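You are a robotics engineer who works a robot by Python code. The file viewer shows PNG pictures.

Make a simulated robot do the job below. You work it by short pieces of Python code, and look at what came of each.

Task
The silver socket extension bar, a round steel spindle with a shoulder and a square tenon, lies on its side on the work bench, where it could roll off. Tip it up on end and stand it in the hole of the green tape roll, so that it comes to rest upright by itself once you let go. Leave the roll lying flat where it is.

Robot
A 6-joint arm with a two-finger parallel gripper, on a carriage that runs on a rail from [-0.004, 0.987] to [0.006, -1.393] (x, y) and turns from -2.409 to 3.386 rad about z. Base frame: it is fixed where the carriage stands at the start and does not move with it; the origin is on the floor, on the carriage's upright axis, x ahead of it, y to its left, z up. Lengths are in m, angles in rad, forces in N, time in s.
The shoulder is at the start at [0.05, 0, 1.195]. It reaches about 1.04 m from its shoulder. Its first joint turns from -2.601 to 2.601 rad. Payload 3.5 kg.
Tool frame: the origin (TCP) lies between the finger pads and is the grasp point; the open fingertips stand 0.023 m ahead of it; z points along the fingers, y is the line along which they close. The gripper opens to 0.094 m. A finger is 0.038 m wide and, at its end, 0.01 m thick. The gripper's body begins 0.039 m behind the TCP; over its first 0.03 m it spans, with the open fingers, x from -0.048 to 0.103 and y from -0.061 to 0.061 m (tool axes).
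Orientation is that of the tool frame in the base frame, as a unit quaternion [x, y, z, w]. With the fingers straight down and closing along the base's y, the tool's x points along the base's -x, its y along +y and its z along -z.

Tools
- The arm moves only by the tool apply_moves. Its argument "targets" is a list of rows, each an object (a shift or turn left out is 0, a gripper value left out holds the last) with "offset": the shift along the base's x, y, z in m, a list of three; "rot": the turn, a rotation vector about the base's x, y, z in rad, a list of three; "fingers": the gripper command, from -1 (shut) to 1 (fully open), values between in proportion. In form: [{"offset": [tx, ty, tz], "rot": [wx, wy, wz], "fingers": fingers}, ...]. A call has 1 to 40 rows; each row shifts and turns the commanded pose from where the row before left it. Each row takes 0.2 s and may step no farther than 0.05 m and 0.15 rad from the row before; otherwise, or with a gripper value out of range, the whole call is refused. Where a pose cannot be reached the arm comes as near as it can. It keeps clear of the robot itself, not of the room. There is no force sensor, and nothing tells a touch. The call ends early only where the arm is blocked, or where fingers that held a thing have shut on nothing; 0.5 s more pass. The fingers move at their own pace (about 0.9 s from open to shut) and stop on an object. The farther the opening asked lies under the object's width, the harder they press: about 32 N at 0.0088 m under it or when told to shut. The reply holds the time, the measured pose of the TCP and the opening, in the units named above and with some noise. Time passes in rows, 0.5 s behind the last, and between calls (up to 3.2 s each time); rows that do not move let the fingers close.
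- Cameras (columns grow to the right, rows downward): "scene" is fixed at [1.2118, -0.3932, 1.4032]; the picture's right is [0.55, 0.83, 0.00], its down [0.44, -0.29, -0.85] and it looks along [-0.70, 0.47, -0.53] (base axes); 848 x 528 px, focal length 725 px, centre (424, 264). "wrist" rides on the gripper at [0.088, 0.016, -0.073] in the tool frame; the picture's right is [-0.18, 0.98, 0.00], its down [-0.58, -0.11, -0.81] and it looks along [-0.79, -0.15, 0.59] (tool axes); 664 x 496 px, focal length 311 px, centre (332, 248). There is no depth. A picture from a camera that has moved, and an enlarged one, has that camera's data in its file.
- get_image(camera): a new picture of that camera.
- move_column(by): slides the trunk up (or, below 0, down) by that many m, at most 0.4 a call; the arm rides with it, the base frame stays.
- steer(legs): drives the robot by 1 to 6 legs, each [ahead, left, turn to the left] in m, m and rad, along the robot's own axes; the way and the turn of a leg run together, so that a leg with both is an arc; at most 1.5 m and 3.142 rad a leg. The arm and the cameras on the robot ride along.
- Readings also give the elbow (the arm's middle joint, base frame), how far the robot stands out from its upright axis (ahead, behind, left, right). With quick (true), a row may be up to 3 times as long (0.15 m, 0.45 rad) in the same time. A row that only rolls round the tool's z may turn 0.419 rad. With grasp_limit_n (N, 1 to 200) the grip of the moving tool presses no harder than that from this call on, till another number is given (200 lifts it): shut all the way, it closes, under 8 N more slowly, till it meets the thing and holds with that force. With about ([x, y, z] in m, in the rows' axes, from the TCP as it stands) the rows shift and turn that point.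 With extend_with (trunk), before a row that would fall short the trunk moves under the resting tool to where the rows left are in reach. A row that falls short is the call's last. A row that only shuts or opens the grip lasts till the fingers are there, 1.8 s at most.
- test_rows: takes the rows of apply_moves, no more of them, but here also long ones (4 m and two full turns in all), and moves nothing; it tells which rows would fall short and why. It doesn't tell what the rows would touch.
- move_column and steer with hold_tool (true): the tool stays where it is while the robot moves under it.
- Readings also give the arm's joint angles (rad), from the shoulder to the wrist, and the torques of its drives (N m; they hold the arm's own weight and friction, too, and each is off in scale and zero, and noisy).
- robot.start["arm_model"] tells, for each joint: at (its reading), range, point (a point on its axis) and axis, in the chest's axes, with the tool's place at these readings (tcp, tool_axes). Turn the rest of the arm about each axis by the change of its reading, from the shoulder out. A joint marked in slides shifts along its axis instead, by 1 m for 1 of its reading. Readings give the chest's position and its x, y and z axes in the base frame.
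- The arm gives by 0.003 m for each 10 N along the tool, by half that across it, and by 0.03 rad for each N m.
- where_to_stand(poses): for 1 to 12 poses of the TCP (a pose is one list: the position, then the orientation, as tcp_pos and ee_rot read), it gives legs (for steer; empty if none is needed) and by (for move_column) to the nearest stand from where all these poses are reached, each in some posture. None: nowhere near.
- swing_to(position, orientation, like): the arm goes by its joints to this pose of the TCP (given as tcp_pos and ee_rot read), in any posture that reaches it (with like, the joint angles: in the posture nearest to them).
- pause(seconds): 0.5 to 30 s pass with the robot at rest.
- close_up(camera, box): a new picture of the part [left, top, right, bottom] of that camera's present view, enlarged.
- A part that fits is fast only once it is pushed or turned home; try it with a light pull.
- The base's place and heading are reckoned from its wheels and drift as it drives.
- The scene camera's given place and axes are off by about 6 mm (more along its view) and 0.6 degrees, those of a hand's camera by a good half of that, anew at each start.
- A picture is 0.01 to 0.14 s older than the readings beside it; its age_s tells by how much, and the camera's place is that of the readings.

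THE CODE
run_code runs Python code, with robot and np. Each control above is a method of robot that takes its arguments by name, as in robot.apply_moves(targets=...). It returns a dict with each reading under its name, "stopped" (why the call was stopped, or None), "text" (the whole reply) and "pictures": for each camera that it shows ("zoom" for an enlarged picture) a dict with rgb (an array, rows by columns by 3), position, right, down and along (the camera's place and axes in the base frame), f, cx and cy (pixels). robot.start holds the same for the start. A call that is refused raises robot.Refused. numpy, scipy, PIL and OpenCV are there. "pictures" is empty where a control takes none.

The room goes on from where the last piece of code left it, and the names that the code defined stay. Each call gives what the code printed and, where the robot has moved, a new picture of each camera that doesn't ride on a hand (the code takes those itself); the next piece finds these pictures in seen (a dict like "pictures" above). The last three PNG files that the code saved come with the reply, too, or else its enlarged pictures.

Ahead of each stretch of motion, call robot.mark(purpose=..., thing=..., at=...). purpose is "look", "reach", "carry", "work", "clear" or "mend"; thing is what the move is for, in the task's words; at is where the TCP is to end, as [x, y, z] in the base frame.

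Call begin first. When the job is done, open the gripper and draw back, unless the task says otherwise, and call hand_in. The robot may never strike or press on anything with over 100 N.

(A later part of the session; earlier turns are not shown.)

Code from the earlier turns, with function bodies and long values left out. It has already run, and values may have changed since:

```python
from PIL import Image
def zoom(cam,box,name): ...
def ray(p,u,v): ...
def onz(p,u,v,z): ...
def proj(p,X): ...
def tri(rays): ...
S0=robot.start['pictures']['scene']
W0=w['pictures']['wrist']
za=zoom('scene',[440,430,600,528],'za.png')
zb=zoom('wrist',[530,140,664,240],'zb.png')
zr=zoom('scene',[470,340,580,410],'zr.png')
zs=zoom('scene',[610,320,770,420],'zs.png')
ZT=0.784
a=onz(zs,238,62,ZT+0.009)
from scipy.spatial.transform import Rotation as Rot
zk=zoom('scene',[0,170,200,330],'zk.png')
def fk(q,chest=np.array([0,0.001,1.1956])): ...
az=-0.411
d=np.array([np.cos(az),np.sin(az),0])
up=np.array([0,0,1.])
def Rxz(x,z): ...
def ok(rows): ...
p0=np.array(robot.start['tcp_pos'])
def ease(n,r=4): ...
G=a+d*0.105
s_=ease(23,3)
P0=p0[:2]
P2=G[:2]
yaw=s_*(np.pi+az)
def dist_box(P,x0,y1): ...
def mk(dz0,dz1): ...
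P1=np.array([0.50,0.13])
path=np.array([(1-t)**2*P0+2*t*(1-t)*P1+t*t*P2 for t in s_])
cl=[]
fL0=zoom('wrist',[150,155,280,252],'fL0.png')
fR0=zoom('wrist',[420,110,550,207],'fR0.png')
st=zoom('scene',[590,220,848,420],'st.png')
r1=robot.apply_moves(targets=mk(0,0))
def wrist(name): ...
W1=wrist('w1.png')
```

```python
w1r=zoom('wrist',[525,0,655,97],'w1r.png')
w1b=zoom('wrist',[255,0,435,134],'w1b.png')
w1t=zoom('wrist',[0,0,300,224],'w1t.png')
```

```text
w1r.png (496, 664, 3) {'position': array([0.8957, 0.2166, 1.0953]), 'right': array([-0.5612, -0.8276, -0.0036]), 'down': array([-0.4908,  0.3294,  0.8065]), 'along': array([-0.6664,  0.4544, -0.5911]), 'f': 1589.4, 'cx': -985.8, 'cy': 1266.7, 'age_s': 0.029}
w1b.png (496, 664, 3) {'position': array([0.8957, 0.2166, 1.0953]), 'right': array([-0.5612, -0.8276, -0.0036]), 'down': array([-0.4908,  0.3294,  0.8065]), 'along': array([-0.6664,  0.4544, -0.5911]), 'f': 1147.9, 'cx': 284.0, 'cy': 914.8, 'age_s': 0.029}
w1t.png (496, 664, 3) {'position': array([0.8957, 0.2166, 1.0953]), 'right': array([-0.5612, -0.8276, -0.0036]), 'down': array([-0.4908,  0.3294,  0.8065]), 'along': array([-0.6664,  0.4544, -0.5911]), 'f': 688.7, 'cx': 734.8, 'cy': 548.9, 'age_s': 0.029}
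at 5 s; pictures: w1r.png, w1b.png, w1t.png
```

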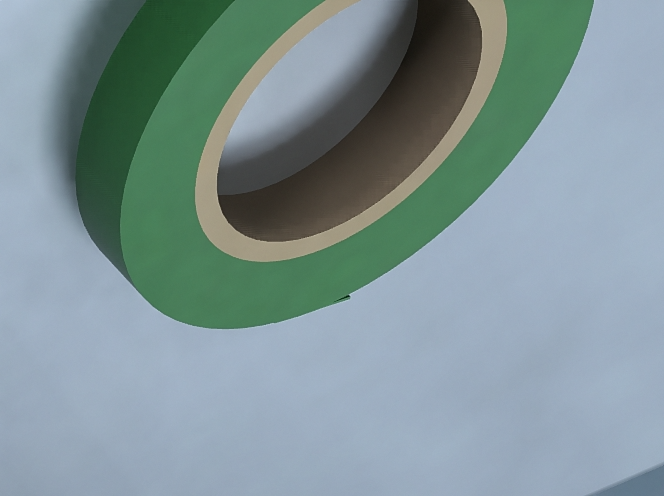

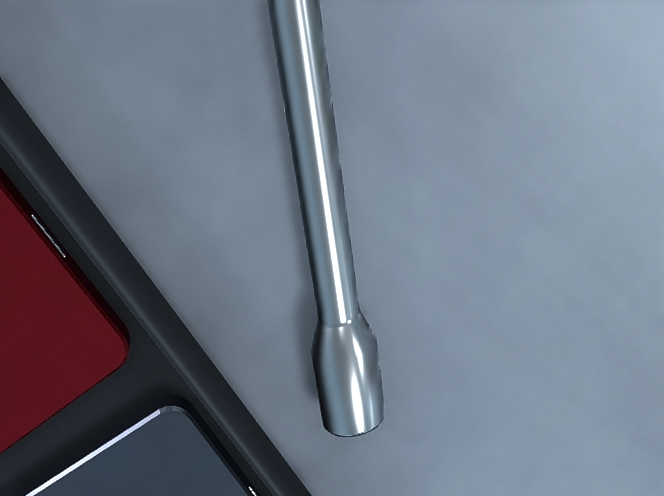

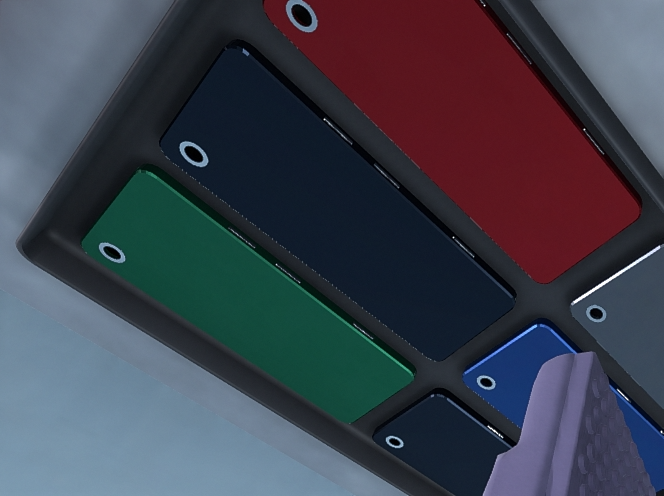

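```python
fL1=zoom('wrist',[200,145,330,242],'fL1.png')
fR1=zoom('wrist',[345,125,475,222],'fR1.png')
sg1=zoom('scene',[650,120,848,250],'sg1.png')
```

```text
fL1.png (496, 664, 3) {'position': array([0.8957, 0.2166, 1.0953]), 'right': array([-0.5612, -0.8276, -0.0036]), 'down': array([-0.4908,  0.3294,  0.8065]), 'along': array([-0.6664,  0.4544, -0.5911]), 'f': 1589.4, 'cx': 674.2, 'cy': 526.4, 'age_s': 0.029}
fR1.png (496, 664, 3) {'position': array([0.8957, 0.2166, 1.0953]), 'right': array([-0.5612, -0.8276, -0.0036]), 'down': array([-0.4908,  0.3294,  0.8065]), 'along': array([-0.6664,  0.4544, -0.5911]), 'f': 1589.4, 'cx': -66.4, 'cy': 628.5, 'age_s': 0.029}
sg1.png (528, 848, 3) {'position': array([ 1.2118, -0.3932,  1.4032]), 'right': array([0.5538, 0.8326, 0.    ]), 'down': array([ 0.4433, -0.2949, -0.8465]), 'along': array([-0.7048,  0.4688, -0.5324]), 'f': 2946.0, 'cx': -874.1, 'cy': 584.9, 'age_s': 0.092}
at 5 s; pictures: fL1.png, fR1.png, sg1.png
```

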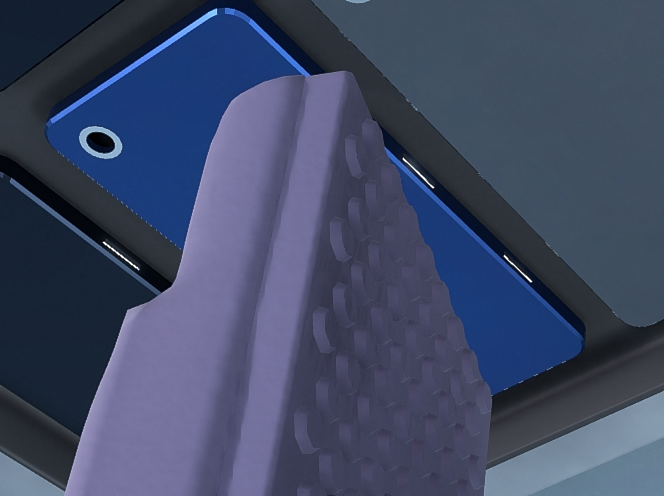

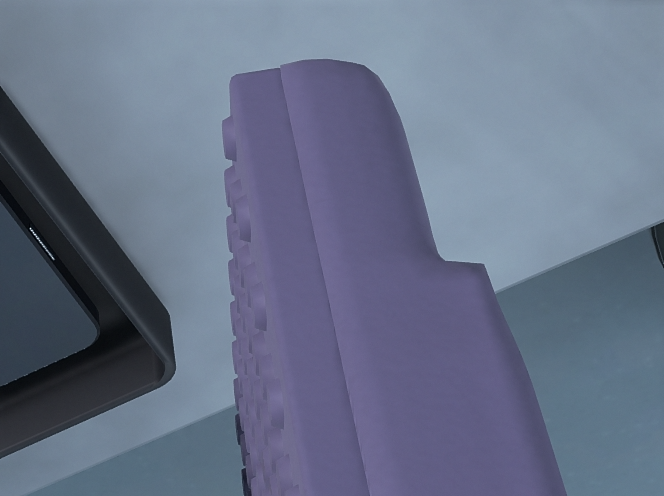

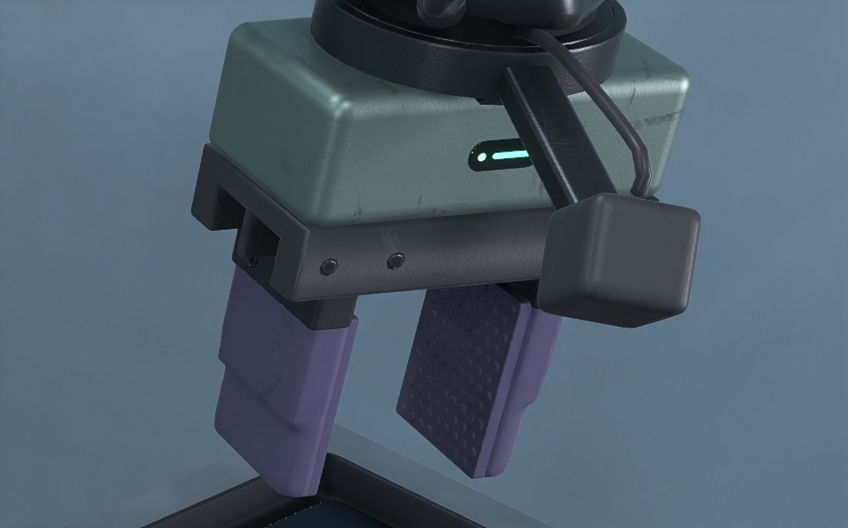

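```python
for n,A_,B_ in [('red',(770.5,416),(302,15.5)),('grey',(496,257),(596,313.5)),('blue',(596,207.5),(486,382.5)),('navy',(688.5,159.5),(394.5,442))]:
    print(n,tri([ray(st,*A_),ray(w1t,*B_)]))
print('tab',tri([ray(zr,267,114),ray(w1r,350,298)]))
print('bar',onz(w1b,354,428,ZT+0.009),onz(w1b,338,315,ZT+0.008),onz(w1b,294,0,ZT+0.007))
def pose(r): return np.array(r['tcp_pos']),Rot.from_quat(r['ee_rot']).as_matrix()
T0=pose(robot.start);T1=pose(r1)
for im,T,w_,sg in [(fL0,T0,0.0941,-1),(fR0,T0,0.0941,1),(fL1,T1,0.0427,-1),(fR1,T1,0.0427,1),(sg1,T1,0.0427,-1),(sg1,T1,0.0427,1)]:
    print(proj(im,[T[0]+T[1]@np.array([x,sg*w_/2,0.023]) for x in (0.019,-0.019)]))
for T,W in [(T0,W0),(T1,W1)]:
    print(T[1].T@(W['position']-T[0]),T[1].T@W['right'],T[1].T@W['down'],T[1].T@W['along'])
```

```text
red (array([0.9125, 0.3874, 0.8092]), [np.float64(0.0015393051080583992), np.float64(0.0015393051080581004)])
grey (array([0.7679, 0.3813, 0.8136]), [np.float64(0.002445228974973968), np.float64(0.0024452289749739417)])
blue (array([0.775 , 0.4492, 0.8237]), [np.float64(0.0013568268259224058), np.float64(0.0013568268259224528)])
navy (array([0.7818, 0.5128, 0.8349]), [np.float64(0.00023174331753534128), np.float64(0.0002317433175355117)])
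tab (array([0.6655, 0.0966, 0.8039]), [np.float64(0.003956575294530656), np.float64(0.003956575294530758)])
bar [0.7362 0.3022 0.793 ] [0.765  0.2895 0.792 ] [0.8266 0.2621 0.791 ]
[[311.1209  57.4951]
 [508.0424 373.7995]]
[[227.0924  81.8406]
 [159.5581 475.7426]]
[[314.5478  68.1423]
 [465.2415 404.6377]]
[[164.3251  75.0898]
 [194.2583 447.3044]]
[[475.9044 517.8197]
 [399.5931 448.4298]]
[[327.6552 533.1557]
 [256.5479 462.6365]]
[ 0.0876  0.0138 -0.0741] [-0.184   0.9829  0.0018] [-0.5823 -0.1075 -0.8058] [-0.7918 -0.1492  0.5922]
[ 0.0862  0.0176 -0.0723] [-0.1839  0.9829 -0.0019] [-0.5825 -0.1107 -0.8052] [-0.7917 -0.1469  0.5929]
at 5 s; pictures: none, as the robot has not moved
```

```python
r2=robot.move_column(by=-0.165)
print(r2['text'])
W2=wrist('w2.png')
w2a=zoom('wrist',[270,0,400,97],'w2a.png')
w2b=zoom('wrist',[280,170,410,267],'w2b.png')
```

```text
clock: 7.6
tcp_pos: [0.8221, 0.2678, 0.858]
ee_rot: [0.979, -0.204, 0.0, -0.003]
width: 0.0427
joint angles: [-0.333, 0.0, 0.204, 0.213, 0.002, -1.569, -2.398]
joint torques: [0.0, 0.02, -0.04, -0.01, -0.01, 0.03, -0.01]
elbow: [0.7282, 0.2373, 1.03]
trunk travel left (down, up): [-0.555, 0.415]
robot x, y, heading: [0.0026, 0.0009, 0.003]
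stands out: [0.924, 0.287, 1.197, 1.604]
chest position: [-0.0003, -0.0001, 1.0292]
chest axes: [[1.0, 0.0, 0.0], [0.0, 1.0, 0.0], [0.0, 0.0, 1.0]]
{'position': array([0.8951, 0.2171, 0.9304]), 'right': array([-0.5626, -0.8267, -0.0037]), 'down': array([-0.4899,  0.3298,  0.807 ]), 'along': array([-0.6659,  0.4559, -0.5905]), 'f': 311.2, 'cx': 332.0, 'cy': 248.0, 'age_s': 0.052}
w2a.png (496, 664, 3) {'position': array([0.8951, 0.2171, 0.9304]), 'right': array([-0.5626, -0.8267, -0.0037]), 'down': array([-0.4899,  0.3298,  0.807 ]), 'along': array([-0.6659,  0.4559, -0.5905]), 'f': 1589.4, 'cx': 316.7, 'cy': 1266.7, 'age_s': 0.052}
w2b.png (496, 664, 3) {'position': array([0.8951, 0.2171, 0.9304]), 'right': array([-0.5626, -0.8267, -0.0037]), 'down': array([-0.4899,  0.3298,  0.807 ]), 'along': array([-0.6659,  0.4559, -0.5905]), 'f': 1589.4, 'cx': 265.6, 'cy': 398.7, 'age_s': 0.052}
at 8 s; pictures: scene, w2.png, w2a.png, w2b.png
```

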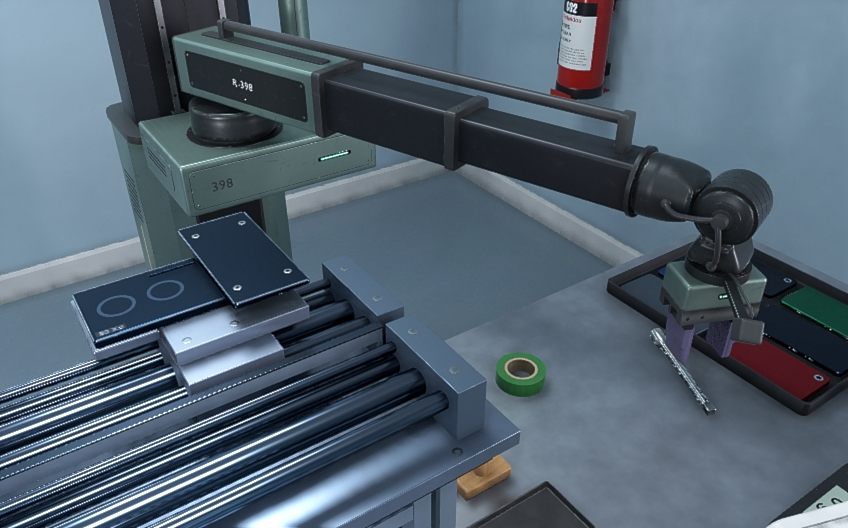

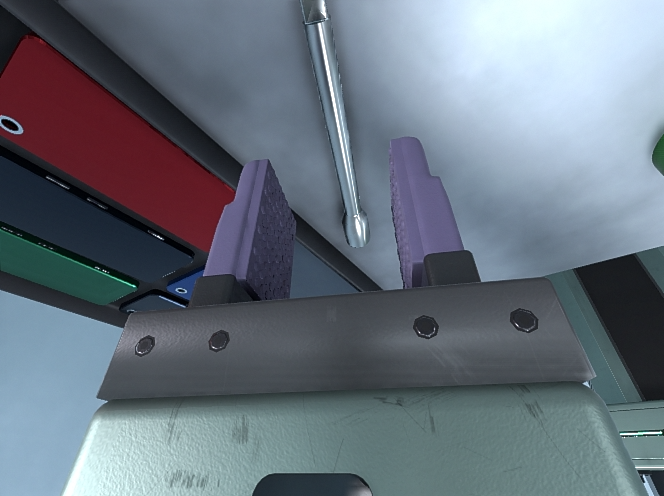

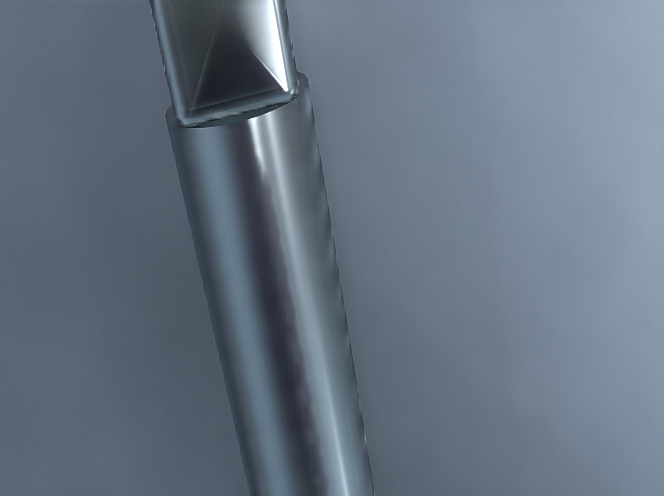

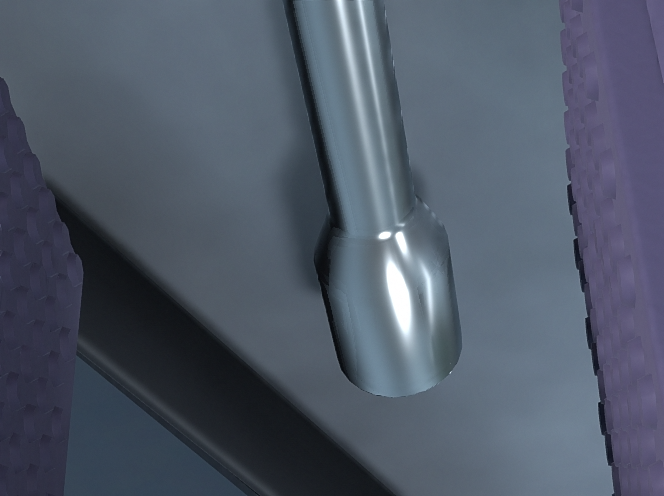

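```python
w2c=zoom('wrist',[0,80,130,177],'w2c.png')
w2d=zoom('wrist',[120,270,250,367],'w2d.png')
w2e=zoom('wrist',[410,270,540,367],'w2e.png')
```

```text
w2c.png (496, 664, 3) {'position': array([0.8951, 0.2171, 0.9304]), 'right': array([-0.5626, -0.8267, -0.0037]), 'down': array([-0.4899,  0.3298,  0.807 ]), 'along': array([-0.6659,  0.4559, -0.5905]), 'f': 1589.4, 'cx': 1695.8, 'cy': 858.4, 'age_s': 0.052}
w2d.png (496, 664, 3) {'position': array([0.8951, 0.2171, 0.9304]), 'right': array([-0.5626, -0.8267, -0.0037]), 'down': array([-0.4899,  0.3298,  0.807 ]), 'along': array([-0.6659,  0.4559, -0.5905]), 'f': 1589.4, 'cx': 1082.8, 'cy': -112.1, 'age_s': 0.052}
w2e.png (496, 664, 3) {'position': array([0.8951, 0.2171, 0.9304]), 'right': array([-0.5626, -0.8267, -0.0037]), 'down': array([-0.4899,  0.3298,  0.807 ]), 'along': array([-0.6659,  0.4559, -0.5905]), 'f': 1589.4, 'cx': -398.4, 'cy': -112.1, 'age_s': 0.052}
at 8 s; pictures: w2c.png, w2d.png, w2e.png
```

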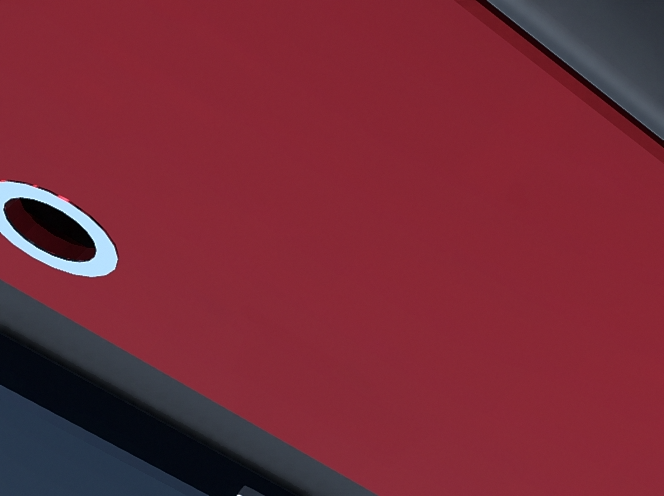

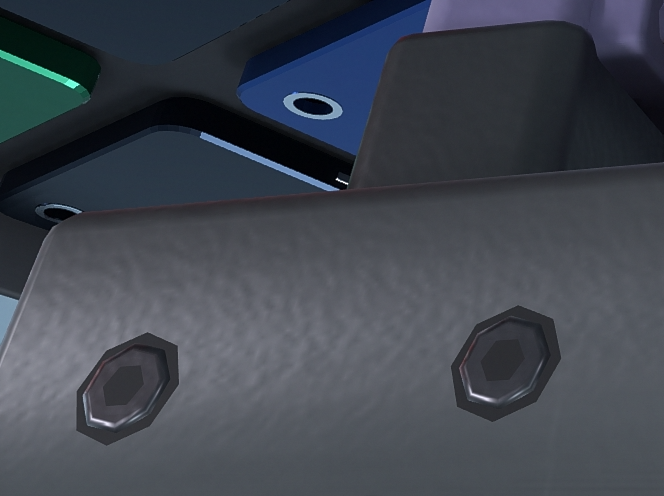

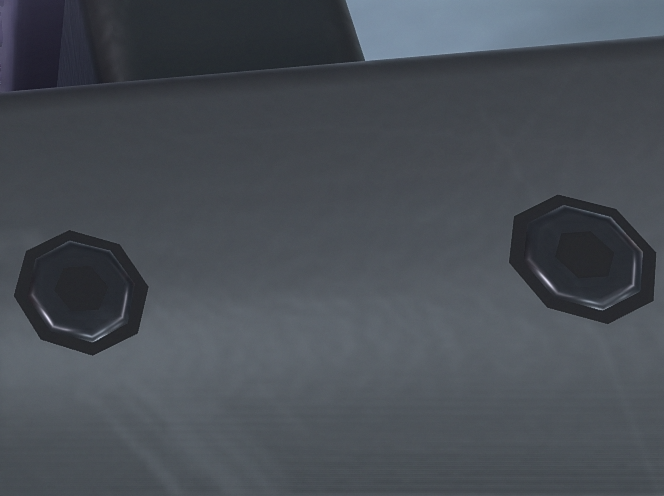

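```python
sg2=zoom('scene',[630,280,790,380],'sg2.png')
w2f=zoom('wrist',[534,110,664,207],'w2f.png')
```

```text
sg2.png (528, 848, 3) {'position': array([ 1.2118, -0.3932,  1.4032]), 'right': array([0.5538, 0.8326, 0.    ]), 'down': array([ 0.4433, -0.2949, -0.8465]), 'along': array([-0.7048,  0.4688, -0.5324]), 'f': 3829.8, 'cx': -1086.1, 'cy': -84.5, 'age_s': 0.049}
w2f.png (496, 664, 3) {'position': array([0.8951, 0.2171, 0.9304]), 'right': array([-0.5626, -0.8267, -0.0037]), 'down': array([-0.4899,  0.3298,  0.807 ]), 'along': array([-0.6659,  0.4559, -0.5905]), 'f': 1589.4, 'cx': -1031.8, 'cy': 705.1, 'age_s': 0.052}
at 8 s; pictures: sg2.png, w2f.png
```

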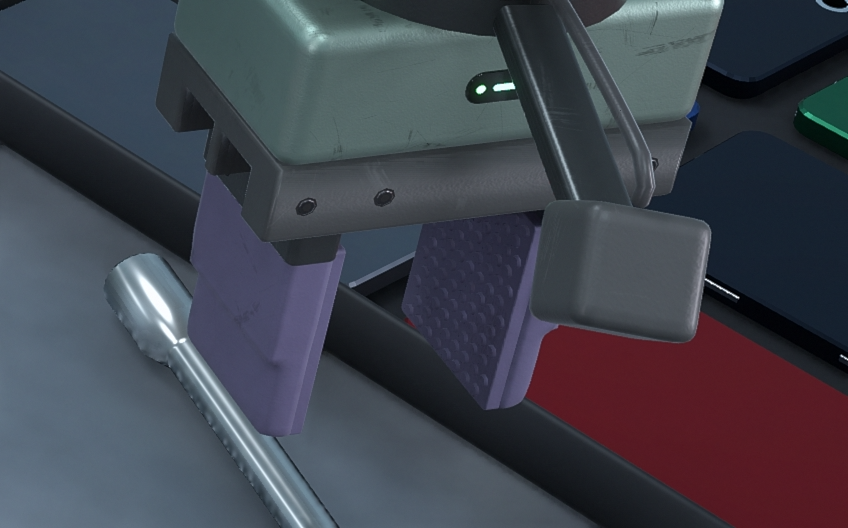

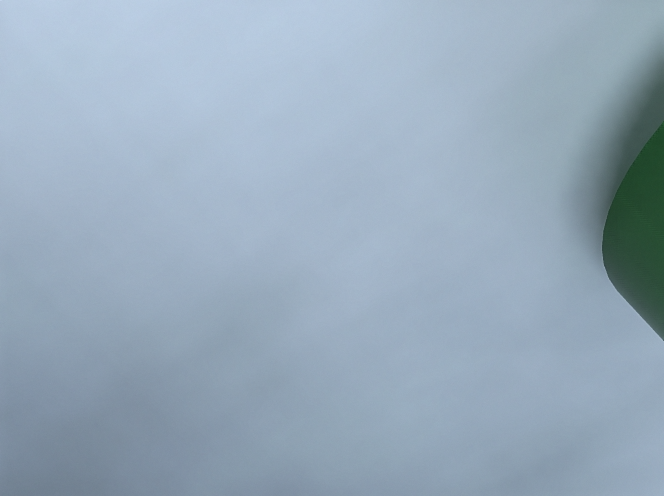

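```python
from scipy.optimize import least_squares
def camR(p):
    M=np.column_stack([p['right'],p['down'],p['along']]);U,_,V=np.linalg.svd(M);return U@V
T2=pose(r2)
Rm0=Rot.from_matrix([T[1].T@camR(W) for T,W in [(T0,W0),(T1,W1),(T2,W2)]]).mean().as_matrix()
tm0=np.array([0.088,0.016,-0.073])
def best_pose(r,W):
    T=pose(r);R=Rot.from_matrix([T[1],camR(W)@Rm0.T]).mean().as_matrix()
    pf,Rf=fk(r['joint angles'],np.array([0,0,r['chest position'][2]]))
    pc=W['position']-R@tm0
    print(T[0],pc,pf,Rot.from_matrix(Rf@R.T).as_rotvec())
    return (T[0]+pc+pf)/3,R
POS={0:best_pose(robot.start,W0),1:best_pose(r1,W1),2:best_pose(r2,W2)}
PAR={}
def par(n,v,s): PAR[n]=(np.atleast_1d(np.array(v,float)),np.broadcast_to(np.array(s,float),np.atleast_1d(v).shape))
par('sp',[0,0,0],0.006);par('sr',[0,0,0],0.008);par('wp',[0,0,0],0.0035);par('wr',[0,0,0],0.005)
par('fs',[0,0],1e-4);par('k1',[0,0],1e-4)
for k in POS: par('tp%d'%k,[0,0,0],0.0006);par('tr%d'%k,[0,0,0],0.0015)
par('zt',0.784,1);par('zring',0.795,1)
for n,v in [('red',(0.91,0.39)),('grey',(0.76,0.39)),('blue',(0.76,0.47)),('navy',(0.76,0.55))]: par(n,v,1)
par('s1',[0.808,-0.071],1);par('s2',[0.809,-0.012],1);par('sz',0.8,1);par('s3',[0.808,-0.071],1);par('tab',[0.665,0.097],1)
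par('roll',[0.692,0.1,0.019,0.0177,0.0207,0.0315],1)
par('bolt',[0.023,0.025,0.043,-0.047],1)
par('seam',[0.0185,0.004,0.023],[0.001,0.01,0.0005]);par('padc',[0.0185,0.0008,0.0228],[0.001,0.002,0.0005])
par('bar',[0.7256,0.3115,-0.411,-0.025,0.0088,0.0056,0.14,0.152],1)  # socket end xy, azimuth, slope, R, r, shaft end, length
par('barz',0,0.0003)
def unpack(x):
    o={};i=0
    for n,(v,s) in PAR.items(): o[n]=x[i:i+len(v)];i+=len(v)
    return o
def tpose(P,k): return POS[k][0]+P['tp%d'%k],Rot.from_rotvec(P['tr%d'%k]).as_matrix()@POS[k][1]
def cams(P):
    C={'s':(S0['position']+P['sp'],Rot.from_rotvec(P['sr']).as_matrix()@camR(S0),P['fs'][0],P['k1'][0])}
    Rm=Rot.from_rotvec(P['wr']).as_matrix()@Rm0
    C['t']=(tm0+P['wp'],Rm,P['fs'][1],P['k1'][1])
    for k in POS:
        p,R=tpose(P,k);C[k]=(p+R@C['t'][0],R@Rm,P['fs'][1],P['k1'][1])
    return C
def cray(c,im,uv):
    n=np.array([(uv[0]-im['cx'])/im['f'],(uv[1]-im['cy'])/im['f']])
    n=n*(1+c[2]+c[3]*(n@n))
    dd=c[1]@np.r_[n,1];return c[0],dd/np.linalg.norm(dd)
def barax(P):
    B=P['bar'];A=np.array([B[0],B[1],P['zt'][0]+B[4]-0.018*B[3]+P['barz'][0]])
    return A,np.array([np.cos(B[2])*np.cos(B[3]),np.sin(B[2])*np.cos(B[3]),np.sin(B[3])])
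EXTRA=[]
def resid(x,verbose=False):
    P=unpack(x);C=cams(P);out=[]
    def add(n,v):
        v=np.atleast_1d(v);out.extend(v)
        if verbose and np.abs(v).max()>verbose: print(n,np.round(v,1))
    def pt(n,c,im,uv,X,s=1.5):
        o,dd=cray(C[c],im,uv);e=(X-o)/np.linalg.norm(X-o)-dd
        add((n,c),(C[c][1].T@e)*im['f']/s)
    def circ(n,c,im,uvs,Cc,N,R,s=2):
        for uv in uvs:
            o,dd=cray(C[c],im,uv);t=((Cc-o)@N)/(dd@N);X=o+t*dd;rr=np.linalg.norm(X-Cc)
            tang=np.cross(N,(X-Cc)/rr);m=np.cross(tang,dd);m/=np.linalg.norm(m)
            add((n,c,uv),(rr-R)*abs(m@(X-Cc)/rr)/t*im['f']/s)
    def cyl(n,c,im,uvs,A,D,R,s=2):
        for uv in uvs:
            o,dd=cray(C[c],im,uv);m=np.cross(dd,D);mm=np.linalg.norm(m);m/=mm
            t=np.cross(A-o,D)@m/mm
            add((n,c,uv),(abs((A-o)@m)-R)/t*im['f']/s)
    for n,(v,s) in PAR.items(): add(n,(P[n]-v)/s)
    zt=P['zt'][0]
    for n,A_,B_ in [('red',(770.5,416),(302,15.5)),('grey',(496,257),(596,313.5)),('blue',(596,207.5),(486,382.5)),('navy',(688.5,159.5),(394.5,442))]:
        X=np.r_[P[n],P['zring']];pt(n,'s',st,A_,X,0.8);pt(n,1,w1t,B_,X,0.7)
    pt('red',2,w2c,(50.5,230.5),np.r_[P['red'],P['zring']]);pt('blue',2,w2d,(313,106),np.r_[P['blue'],P['zring']]);pt('navy',2,w2d,(60,214),np.r_[P['navy'],P['zring']],2)
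    for n,A_,B_,z_ in [('s1',(143,330),(124,261),P['sz'][0]),('s2',(378,205),(370,232),P['sz'][0]),('s3',(140,385),(98,220),zt)]:
        X=np.r_[P[n],z_];pt(n,'s',za,A_,X,4);pt(n,0,zb,B_,X,3)
    ro=P['roll'];Ct=np.array([ro[0],ro[1],zt+ro[2]]);Cb=np.array([ro[0],ro[1],zt])
    X=np.r_[P['tab'],Ct[2]];pt('tab','s',zr,(267,114),X,3);pt('tab',1,w1r,(350,298),X,2)
    circ('rin','s',zr,[(289,208),(501,224),(385,146),(405,285)],Ct,up,ro[3])
    circ('rco','s',zr,[(271,207),(519,224),(384,134),(407,297)],Ct,up,ro[4])
    circ('rout','s',zr,[(205,205),(584,231),(378,94),(415,342)],Ct,up,ro[5])
    circ('rbot','s',zr,[(411,430)],Cb,up,ro[5]);circ('rbin','s',zr,[(380,233)],Cb,up,ro[3])
    circ('rin',1,w1r,[(217,185),(275,241),(482,35)],Ct,up,ro[3])
    circ('rco',1,w1r,[(195,195),(263,262),(507,15)],Ct,up,ro[4])
    circ('rout',1,w1r,[(121,230),(225,329),(593,0),(233,0)],Ct,up,ro[5])
    circ('rbot',1,w1r,[(76,182),(145,0)],Cb,up,ro[5]);circ('rbin',1,w1r,[(228,194),(418,2)],Cb,up,ro[3])
    circ('rbot',2,w2f,[(602,248),(663,122)],Cb,up,ro[5]);cyl('rside',2,w2f,[(663,340)],Cb,up,ro[5])
    bo=P['bolt'];bp=lambda sx,y:np.array([sx*bo[0],y,bo[3]])
    for im,uv,y in [(w2d,(128,389),-bo[2]),(w2d,(506,363),-bo[1]),(w2e,(81,292),bo[1]),(w2e,(582,258),bo[2])]: pt('bolt','t',im,uv,bp(1,y),2)
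    for k,im,uv,sx,y in [(1,sg1,(329,267),1,bo[2]),(1,sg1,(395,261),1,bo[1]),(2,sg2,(306.5,206.5),1,bo[2]),(2,sg2,(384,197),1,bo[1]),
                         (0,zk,(165,266),-1,-bo[2]),(0,zk,(238,247),-1,-bo[1]),(0,zk,(407,201),-1,bo[1]),(0,zk,(474,182),-1,bo[2])]:
        p,R=tpose(P,k);pt('bolt%d'%k,'s',im,uv,p+R@bp(sx,y),1.5 if k else 4)
    se=P['seam'];pc=P['padc']
    for im,uv,uv2,w_,sg in [(fL0,(234,76),(279,71),0.0941,-1),(fR0,(296,82),(242,91),0.0941,1),(fL1,(307,76),(351,71),0.0427,-1),(fR1,(280,68),(232,75),0.0427,1)]:
        pt('seam','t',im,uv,np.array([se[0],sg*(w_/2+se[1]),se[2]]),2.5)
        pt('padc','t',im,uv2,np.array([pc[0],sg*(w_/2+pc[1]),pc[2]]),4)
    for im,uv,w_,sg in [(fL0,(479,377),0.0941,-1),(fL1,(492,397),0.0427,-1)]:
        pt('padfar','t',im,uv,np.array([-pc[0],sg*(w_/2+pc[1]),pc[2]]),5)
    for k,im,uvs in [(1,sg1,[(473,477),(397,411),(317,494)]),(2,sg2,[(486,409),(402,312),(303,433)])]:
        p,R=tpose(P,k)
        for uv,(sx,sg) in zip(uvs,[(1,-1),(-1,-1),(1,1)]): pt('padS%d'%k,'s',im,uv,p+R@np.array([sx*pc[0],sg*(0.0427/2+pc[1]),pc[2]]),3)
    B=P['bar'];A,D=barax(P)
    cyl('shaft',1,w1b,[(268,0),(319,0),(317,305),(358,300)],A,D,B[5])
    cyl('shaft',2,w2a,[(167,120),(308,85),(250,495),(374,490)],A,D,B[5],3)
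    cyl('shaft',2,w2b,[(283,0),(385,0),(327,200),(414,185)],A,D,B[5],3)
    cyl('shaft','s',zs,[(281,162),(318,138),(524,428),(484,452)],A,D,B[5],3)
    cyl('sock',1,w1b,[(311,358),(378,350),(322,420),(384,412)],A,D,B[4])
    cyl('sock',2,w2b,[(316,272),(450,245),(337,357),(461,335)],A,D,B[4],3)
    cyl('sock','s',zs,[(212,88),(273,51),(305,96),(240,130)],A,D,B[4],3)
    circ('end',1,w1b,[(350,436)],A,D,B[4]-0.0003);circ('end',2,w2b,[(395,397)],A,D,B[4]-0.0003);circ('end','s',zs,[(230,49),(250,42)],A,D,B[4]-0.0003)
    circ('shend',2,w2a,[(240,121)],A+D*B[6],D,B[5],3);circ('shend','s',zs,[(508,433)],A+D*B[6],D,B[5],3)
    pt('tip','s',zs,(537,489),A+D*B[7],3)
    for f_ in EXTRA: f_(P,C,pt,circ,cyl,add)
    return np.array(out)
def solve(verbose=2,names=None):
    x0=np.concatenate([v for v,s in PAR.values()])
    sol=least_squares(resid,x0,x_scale=0.001,loss='soft_l1',f_scale=2)
    resid(sol.x,verbose);print('cost',sol.cost,len(sol.fun))
    sd=unpack(np.sqrt(np.diag(np.linalg.inv(sol.jac.T@sol.jac))));P=unpack(sol.x)
    for n in (names or P): print(n,P[n],sd[n])
    return P
P=solve()
```

```text
[ 0.5659 -0.3153  1.0223] [ 0.5663 -0.3176  1.0234] [ 0.5665 -0.3167  1.0236] [ 0.0013  0.0021 -0.0003]
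[0.8238 0.2676 1.0232] [0.8215 0.2668 1.0225] [0.8222 0.2676 1.0236] [-0.0018  0.0004  0.002 ]
[0.8221 0.2678 0.858 ] [0.8209 0.2674 0.8576] [0.8222 0.2674 0.8572] [-0.003  -0.0002  0.0008]
('shend', 's', (508, 433)) [-2.9]
cost 13.784412800942277 287
sp [-0.0054  0.0083 -0.0114] [0.002  0.0017 0.0018]
sr [-0.003  -0.0033 -0.0034] [0.0015 0.0025 0.0021]
wp [-0.0019 -0.0019  0.0013] [0.0005 0.0002 0.0006]
wr [ 0.0013 -0.0013 -0.0039] [0.001  0.0025 0.0016]
fs [-0. -0.] [0.0001 0.0001]
k1 [-0. -0.] [0.0001 0.0001]
tp0 [-0.0001 -0.0002 -0.0003] [0.0006 0.0006 0.0005]
tr0 [-0.0002  0.0005  0.0002] [0.0014 0.0015 0.0014]
tp1 [-0.0002  0.0001  0.    ] [0.0005 0.0005 0.0004]
tr1 [-0.0004  0.0006 -0.    ] [0.0012 0.0013 0.0011]
tp2 [0.0004 0.     0.0003] [0.0005 0.0005 0.0005]
tr2 [-0.0004  0.0001  0.0002] [0.0012 0.0013 0.0012]
zt [0.7799] [0.0009]
zring [0.7916] [0.0011]
red [0.9112 0.4003] [0.0008 0.001 ]
grey [0.7595 0.398 ] [0.0009 0.001 ]
blue [0.7608 0.4806] [0.001  0.0012]
navy [0.761  0.5652] [0.0011 0.0016]
s1 [ 0.8124 -0.0683] [0.001 0.001]
s2 [ 0.8131 -0.0101] [0.001  0.0011]
sz [0.7962] [0.0013]
s3 [ 0.8124 -0.0683] [0.001  0.0009]
tab [0.6671 0.099 ] [0.0008 0.0007]
roll [0.699  0.0998 0.019  0.0173 0.0204 0.031 ] [0.0006 0.0005 0.0003 0.0002 0.0002 0.0002]
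bolt [ 0.0259  0.0216  0.0393 -0.0483] [0.0005 0.0002 0.0003 0.0005]
seam [0.0185 0.0042 0.0228] [0.0004 0.0002 0.0004]
padc [0.0183 0.0008 0.0229] [0.0002 0.0002 0.0004]
bar [ 0.7362  0.3048 -0.4048 -0.0364  0.009   0.0055  0.1334  0.1484] [0.0008 0.0007 0.003  0.0084 0.0002 0.0001 0.0007 0.0013]
barz [0.] [0.0003]
at 8 s; pictures: none, as the robot has not moved
```

```python
A,D=barax(P);p,R=tpose(P,2)
print(p,R.T@(A-p),R.T@D)
robot.mark(purpose='reach',thing='silver socket extension bar',at=[0.822,0.2675,0.8045])
r3=robot.move_column(by=float(0.8045-p[2]))
print(r3['text'])
W3=wrist('w3.png')
w3a=zoom('wrist',[210,0,470,194],'w3a.png')
sg3=zoom('scene',[630,320,790,420],'sg3.png')
```

```text
[0.8221 0.2676 0.8579] [-0.0935  0.0006  0.0685] [ 0.9994 -0.0063  0.0351]
clock: 8.8
tcp_pos: [0.8226, 0.267, 0.8052]
ee_rot: [0.979, -0.204, 0.0, -0.003]
width: 0.0427
joint angles: [-0.333, 0.0, 0.204, 0.213, 0.002, -1.569, -2.398]
joint torques: [0.03, 0.03, -0.02, -0.22, -0.01, 0.04, -0.01]
elbow: [0.7279, 0.2361, 0.9768]
trunk travel left (down, up): [-0.501, 0.469]
robot x, y, heading: [0.0026, 0.0009, 0.003]
stands out: [0.924, 0.287, 1.197, 1.604]
chest position: [-0.0007, -0.0001, 0.9768]
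chest axes: [[1.0, 0.0, 0.0], [0.0, 1.0, 0.0], [0.0, 0.0, 1.0]]
{'position': array([0.8945, 0.2165, 0.8774]), 'right': array([-0.5611, -0.8277, -0.0033]), 'down': array([-0.4911,  0.3297,  0.8064]), 'along': array([-0.6664,  0.4541, -0.5914]), 'f': 311.2, 'cx': 332.0, 'cy': 248.0, 'age_s': 0.022}
w3a.png (496, 664, 3) {'position': array([0.8945, 0.2165, 0.8774]), 'right': array([-0.5611, -0.8277, -0.0033]), 'down': array([-0.4911,  0.3297,  0.8064]), 'along': array([-0.6664,  0.4541, -0.5914]), 'f': 794.7, 'cx': 311.6, 'cy': 633.4, 'age_s': 0.022}
sg3.png (528, 848, 3) {'position': array([ 1.2118, -0.3932,  1.4032]), 'right': array([0.5538, 0.8326, 0.    ]), 'down': array([ 0.4433, -0.2949, -0.8465]), 'along': array([-0.7048,  0.4688, -0.5324]), 'f': 3829.8, 'cx': -1086.1, 'cy': -295.7, 'age_s': 0.052}
at 9 s; pictures: scene, w3.png, w3a.png, sg3.png
```

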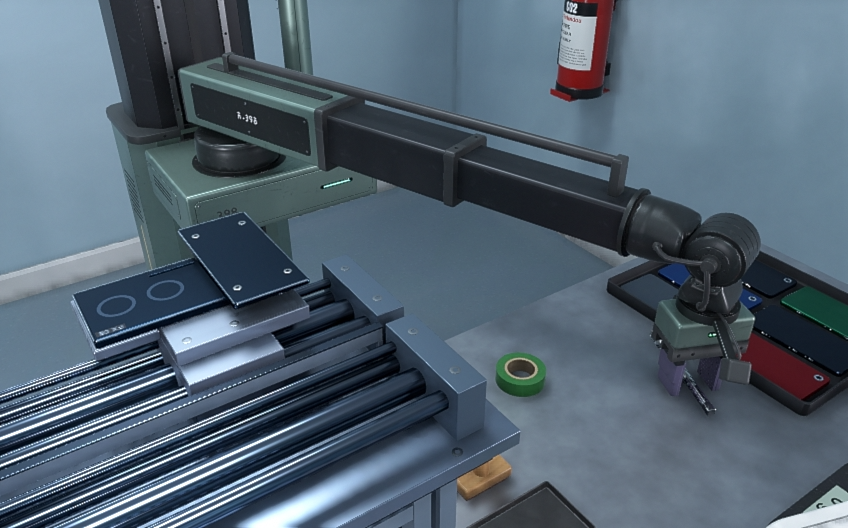

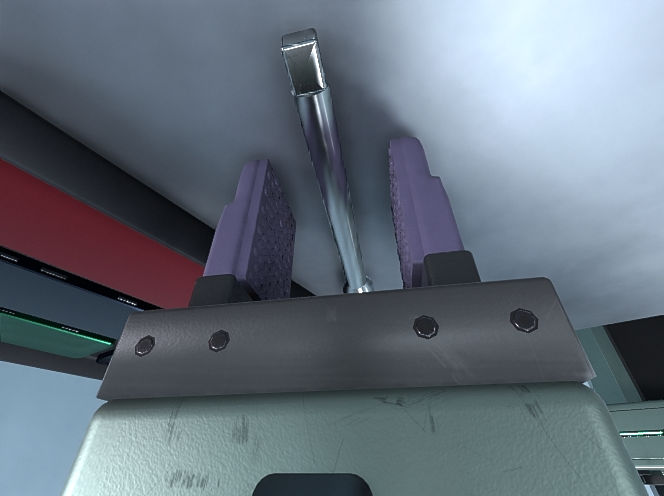

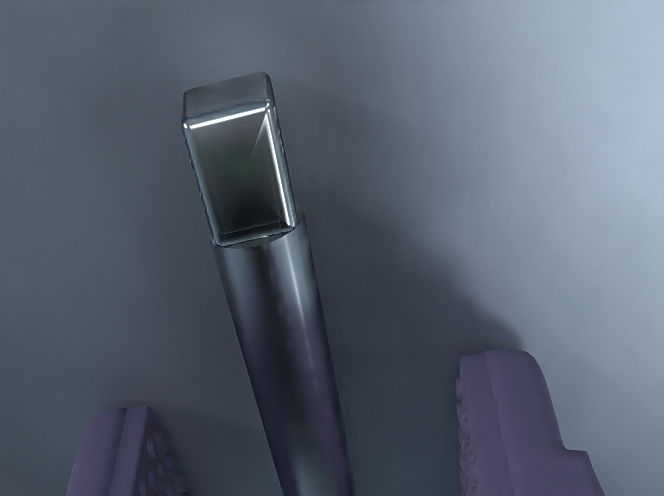

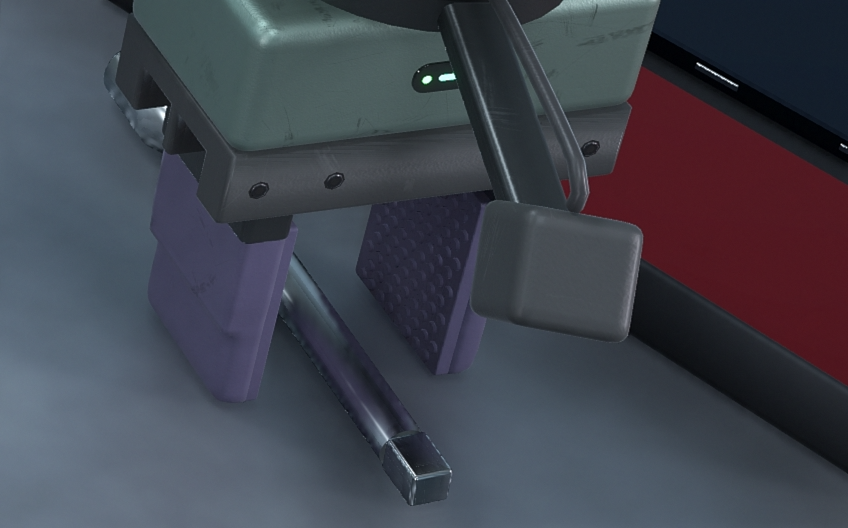

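```python
POS[3]=best_pose(r3,W3);par('tp3',[0,0,0],0.0006);par('tr3',[0,0,0],0.0015)
def ex3(P,C,pt,circ,cyl,add):
    B=P['bar'];A,D=barax(P);bo=P['bolt'];p,R=tpose(P,3);pc=P['padc']
    for uv,y in [((259,190),bo[2]),((335,180.5),bo[1]),((590,148),-bo[2])]: pt('bolt3','s',sg3,uv,p+R@np.array([bo[0],y,bo[3]]))
    for uv,(sx,sg) in zip([(437,374),(356,272),(257,399)],[(1,-1),(-1,-1),(1,1)]): pt('padS3','s',sg3,uv,p+R@np.array([sx*pc[0],sg*(0.0427/2+pc[1]),pc[2]]),3)
    cyl('shaft',3,w3a,[(212,250),(305,218),(284,495),(353,485)],A,D,B[5])
    circ('shend',3,w3a,[(262,245)],A+D*B[6],D,B[5])
    pt('tip',3,w3a,(227,99),A+D*B[7],2)
EXTRA.append(ex3)
P=solve(names=['zt','bar','roll','tp3','tr3','wp','wr'])
A,D=barax(P);p,R=tpose(P,3);At=R.T@(A-p);Dt=R.T@D
print(p,At,Dt,'at x=0',At-Dt*At[0]/Dt[0],'tip',At+Dt*P['bar'][7])
w3b=zoom('wrist',[250,15,380,112],'w3b.png')
```

```text
[0.8226 0.267  0.8052] [0.8203 0.2667 0.8046] [0.8222 0.2674 0.8048] [-0.0025  0.0001 -0.0001]
cost 10.89341127268304 319
zt [0.7798] [0.0008]
bar [ 0.736   0.3047 -0.4066 -0.0281  0.009   0.0055  0.1365  0.149 ] [0.0007 0.0006 0.0027 0.0073 0.0002 0.0001 0.0008 0.0008]
roll [0.6989 0.0998 0.019  0.0173 0.0204 0.031 ] [0.0006 0.0005 0.0003 0.0002 0.0002 0.0002]
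tp3 [0.0003 0.0003 0.0001] [0.0004 0.0004 0.0004]
tr3 [ 0.0001 -0.      0.0002] [0.0014 0.0014 0.0014]
wp [-0.002  -0.0019  0.0014] [0.0005 0.0002 0.0005]
wr [ 0.0011 -0.0014 -0.0041] [0.001  0.0023 0.0016]
[0.822  0.2673 0.805 ] [-0.0938  0.0001  0.0157] [ 0.9996 -0.0036  0.0272] at x=0 [ 0.     -0.0002  0.0183] tip [ 0.0552 -0.0004  0.0198]
w3b.png (496, 664, 3) {'position': array([0.8945, 0.2165, 0.8774]), 'right': array([-0.5611, -0.8277, -0.0033]), 'down': array([-0.4911,  0.3297,  0.8064]), 'along': array([-0.6664,  0.4541, -0.5914]), 'f': 1589.4, 'cx': 418.8, 'cy': 1190.4, 'age_s': 0.022}
at 9 s; pictures: w3b.png
```

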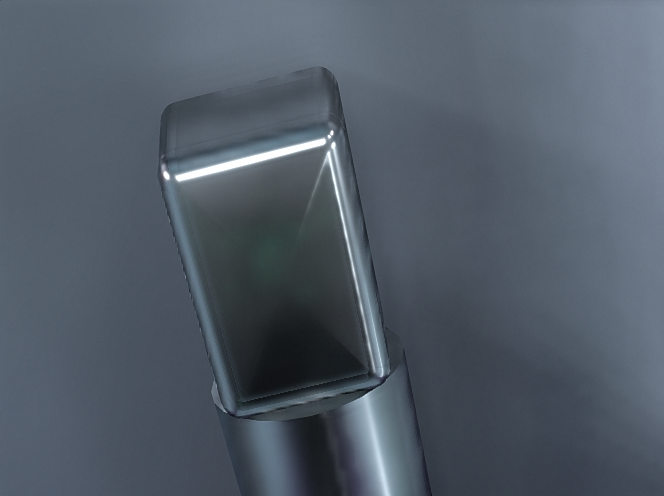

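```python
r4=robot.apply_moves(targets=[{'fingers':-1}])
print(r4['text'])
W4=wrist('w4.png')
w4b=zoom('wrist',[250,15,380,112],'w4b.png')
```

```text
clock: 9.8
tcp_pos: [0.8226, 0.267, 0.8052]
ee_rot: [0.979, -0.204, 0.0, -0.003]
width: 0.0101
joint angles: [-0.333, 0.0, 0.204, 0.213, 0.003, -1.569, -2.398]
joint torques: [0.06, -0.06, -0.56, -0.1, -0.02, 0.03, 0.0]
elbow: [0.7279, 0.2361, 0.9768]
joints allow a turn about the tool's z of: [5.411, -0.524]
trunk travel left (down, up): [-0.501, 0.469]
robot x, y, heading: [0.0026, 0.0009, 0.003]
stands out: [0.924, 0.287, 1.197, 1.604]
chest position: [-0.0007, -0.0001, 0.9768]
chest axes: [[1.0, 0.0, 0.0], [0.0, 1.0, 0.0], [0.0, 0.0, 1.0]]
{'position': array([0.8945, 0.2165, 0.8774]), 'right': array([-0.561 , -0.8277, -0.0031]), 'down': array([-0.4906,  0.3295,  0.8067]), 'along': array([-0.6668,  0.4541, -0.591 ]), 'f': 311.2, 'cx': 332.0, 'cy': 248.0, 'age_s': 0.042}
w4b.png (496, 664, 3) {'position': array([0.8945, 0.2165, 0.8774]), 'right': array([-0.561 , -0.8277, -0.0031]), 'down': array([-0.4906,  0.3295,  0.8067]), 'along': array([-0.6668,  0.4541, -0.591 ]), 'f': 1589.4, 'cx': 418.8, 'cy': 1190.4, 'age_s': 0.042}
at 10 s; pictures: scene, w4.png, w4b.png
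```

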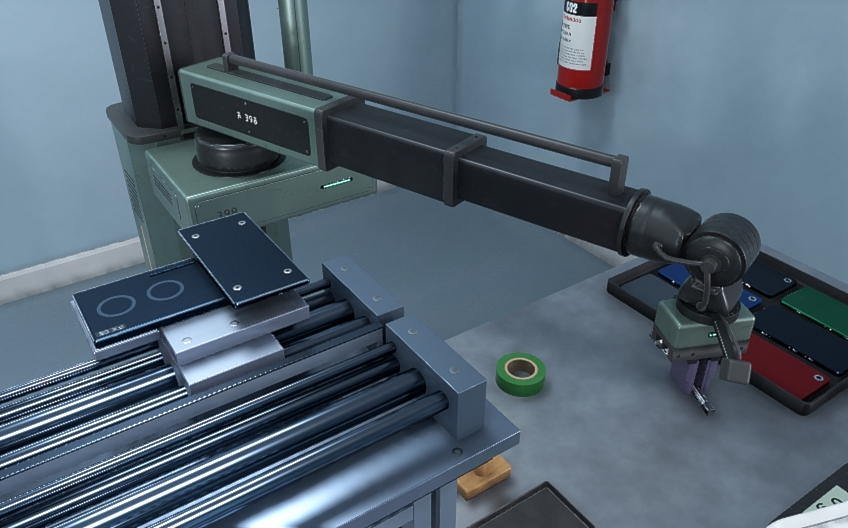

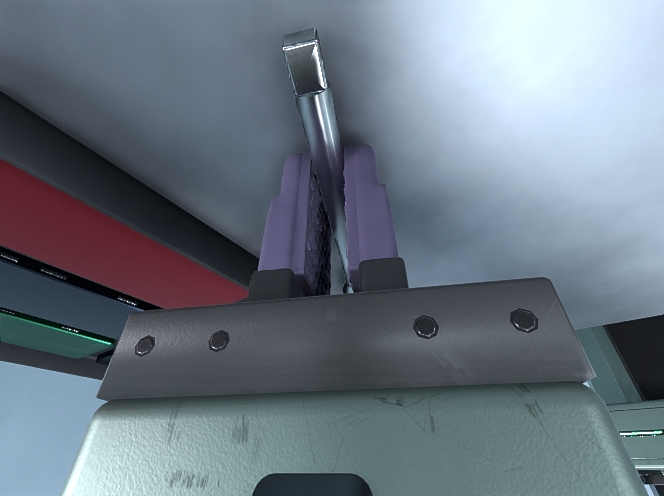

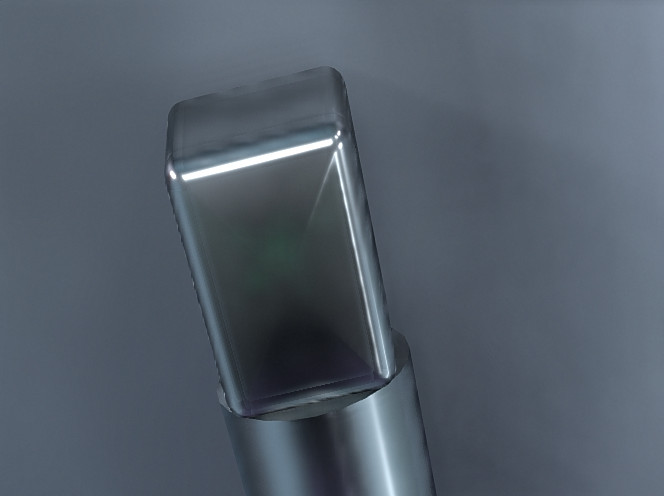

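```python
ROLL=P['roll'][:2].copy();ZT=P['zt'][0]
dd_=R[:,0].copy();dd_[2]=0;dd_/=np.linalg.norm(dd_)
tgt=np.r_[ROLL-dd_[:2]*0.0183,ZT+0.094]
robot.mark(purpose='carry',thing='silver socket extension bar',at=[float(v) for v in tgt])
r5=robot.move_column(by=0.05)
print(r5['text'])
W5=wrist('w5.png')
w5b=zoom('wrist',[250,15,380,112],'w5b.png')
sg5=zoom('scene',[630,280,790,395],'sg5.png')
```

```text
clock: 10.8
tcp_pos: [0.8227, 0.2678, 0.8536]
ee_rot: [0.979, -0.204, 0.0, -0.003]
width: 0.0101
joint angles: [-0.333, 0.0, 0.204, 0.213, 0.002, -1.569, -2.398]
joint torques: [0.31, 0.02, -0.33, -0.47, 0.04, -0.03, -0.01]
elbow: [0.7259, 0.233, 1.028]
trunk travel left (down, up): [-0.551, 0.419]
robot x, y, heading: [0.0026, 0.0009, 0.003]
stands out: [0.924, 0.287, 1.197, 1.604]
chest position: [-0.0002, -0.0002, 1.0275]
chest axes: [[1.0, 0.0, -0.0002], [0.0, 1.0, -0.0001], [0.0002, 0.0001, 1.0]]
{'position': array([0.8961, 0.2176, 0.9273]), 'right': array([-0.5621, -0.8271, -0.0017]), 'down': array([-0.49  ,  0.3313,  0.8064]), 'along': array([-0.6663,  0.4541, -0.5914]), 'f': 311.2, 'cx': 332.0, 'cy': 248.0, 'age_s': 0.048}
w5b.png (496, 664, 3) {'position': array([0.8961, 0.2176, 0.9273]), 'right': array([-0.5621, -0.8271, -0.0017]), 'down': array([-0.49  ,  0.3313,  0.8064]), 'along': array([-0.6663,  0.4541, -0.5914]), 'f': 1589.4, 'cx': 418.8, 'cy': 1190.4, 'age_s': 0.048}
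sg5.png (528, 848, 3) {'position': array([ 1.2118, -0.3932,  1.4032]), 'right': array([0.5538, 0.8326, 0.    ]), 'down': array([ 0.4433, -0.2949, -0.8465]), 'along': array([-0.7048,  0.4688, -0.5324]), 'f': 3330.2, 'cx': -889.1, 'cy': -73.5, 'age_s': 0.078}
at 11 s; pictures: scene, w5.png, w5b.png, sg5.png
```

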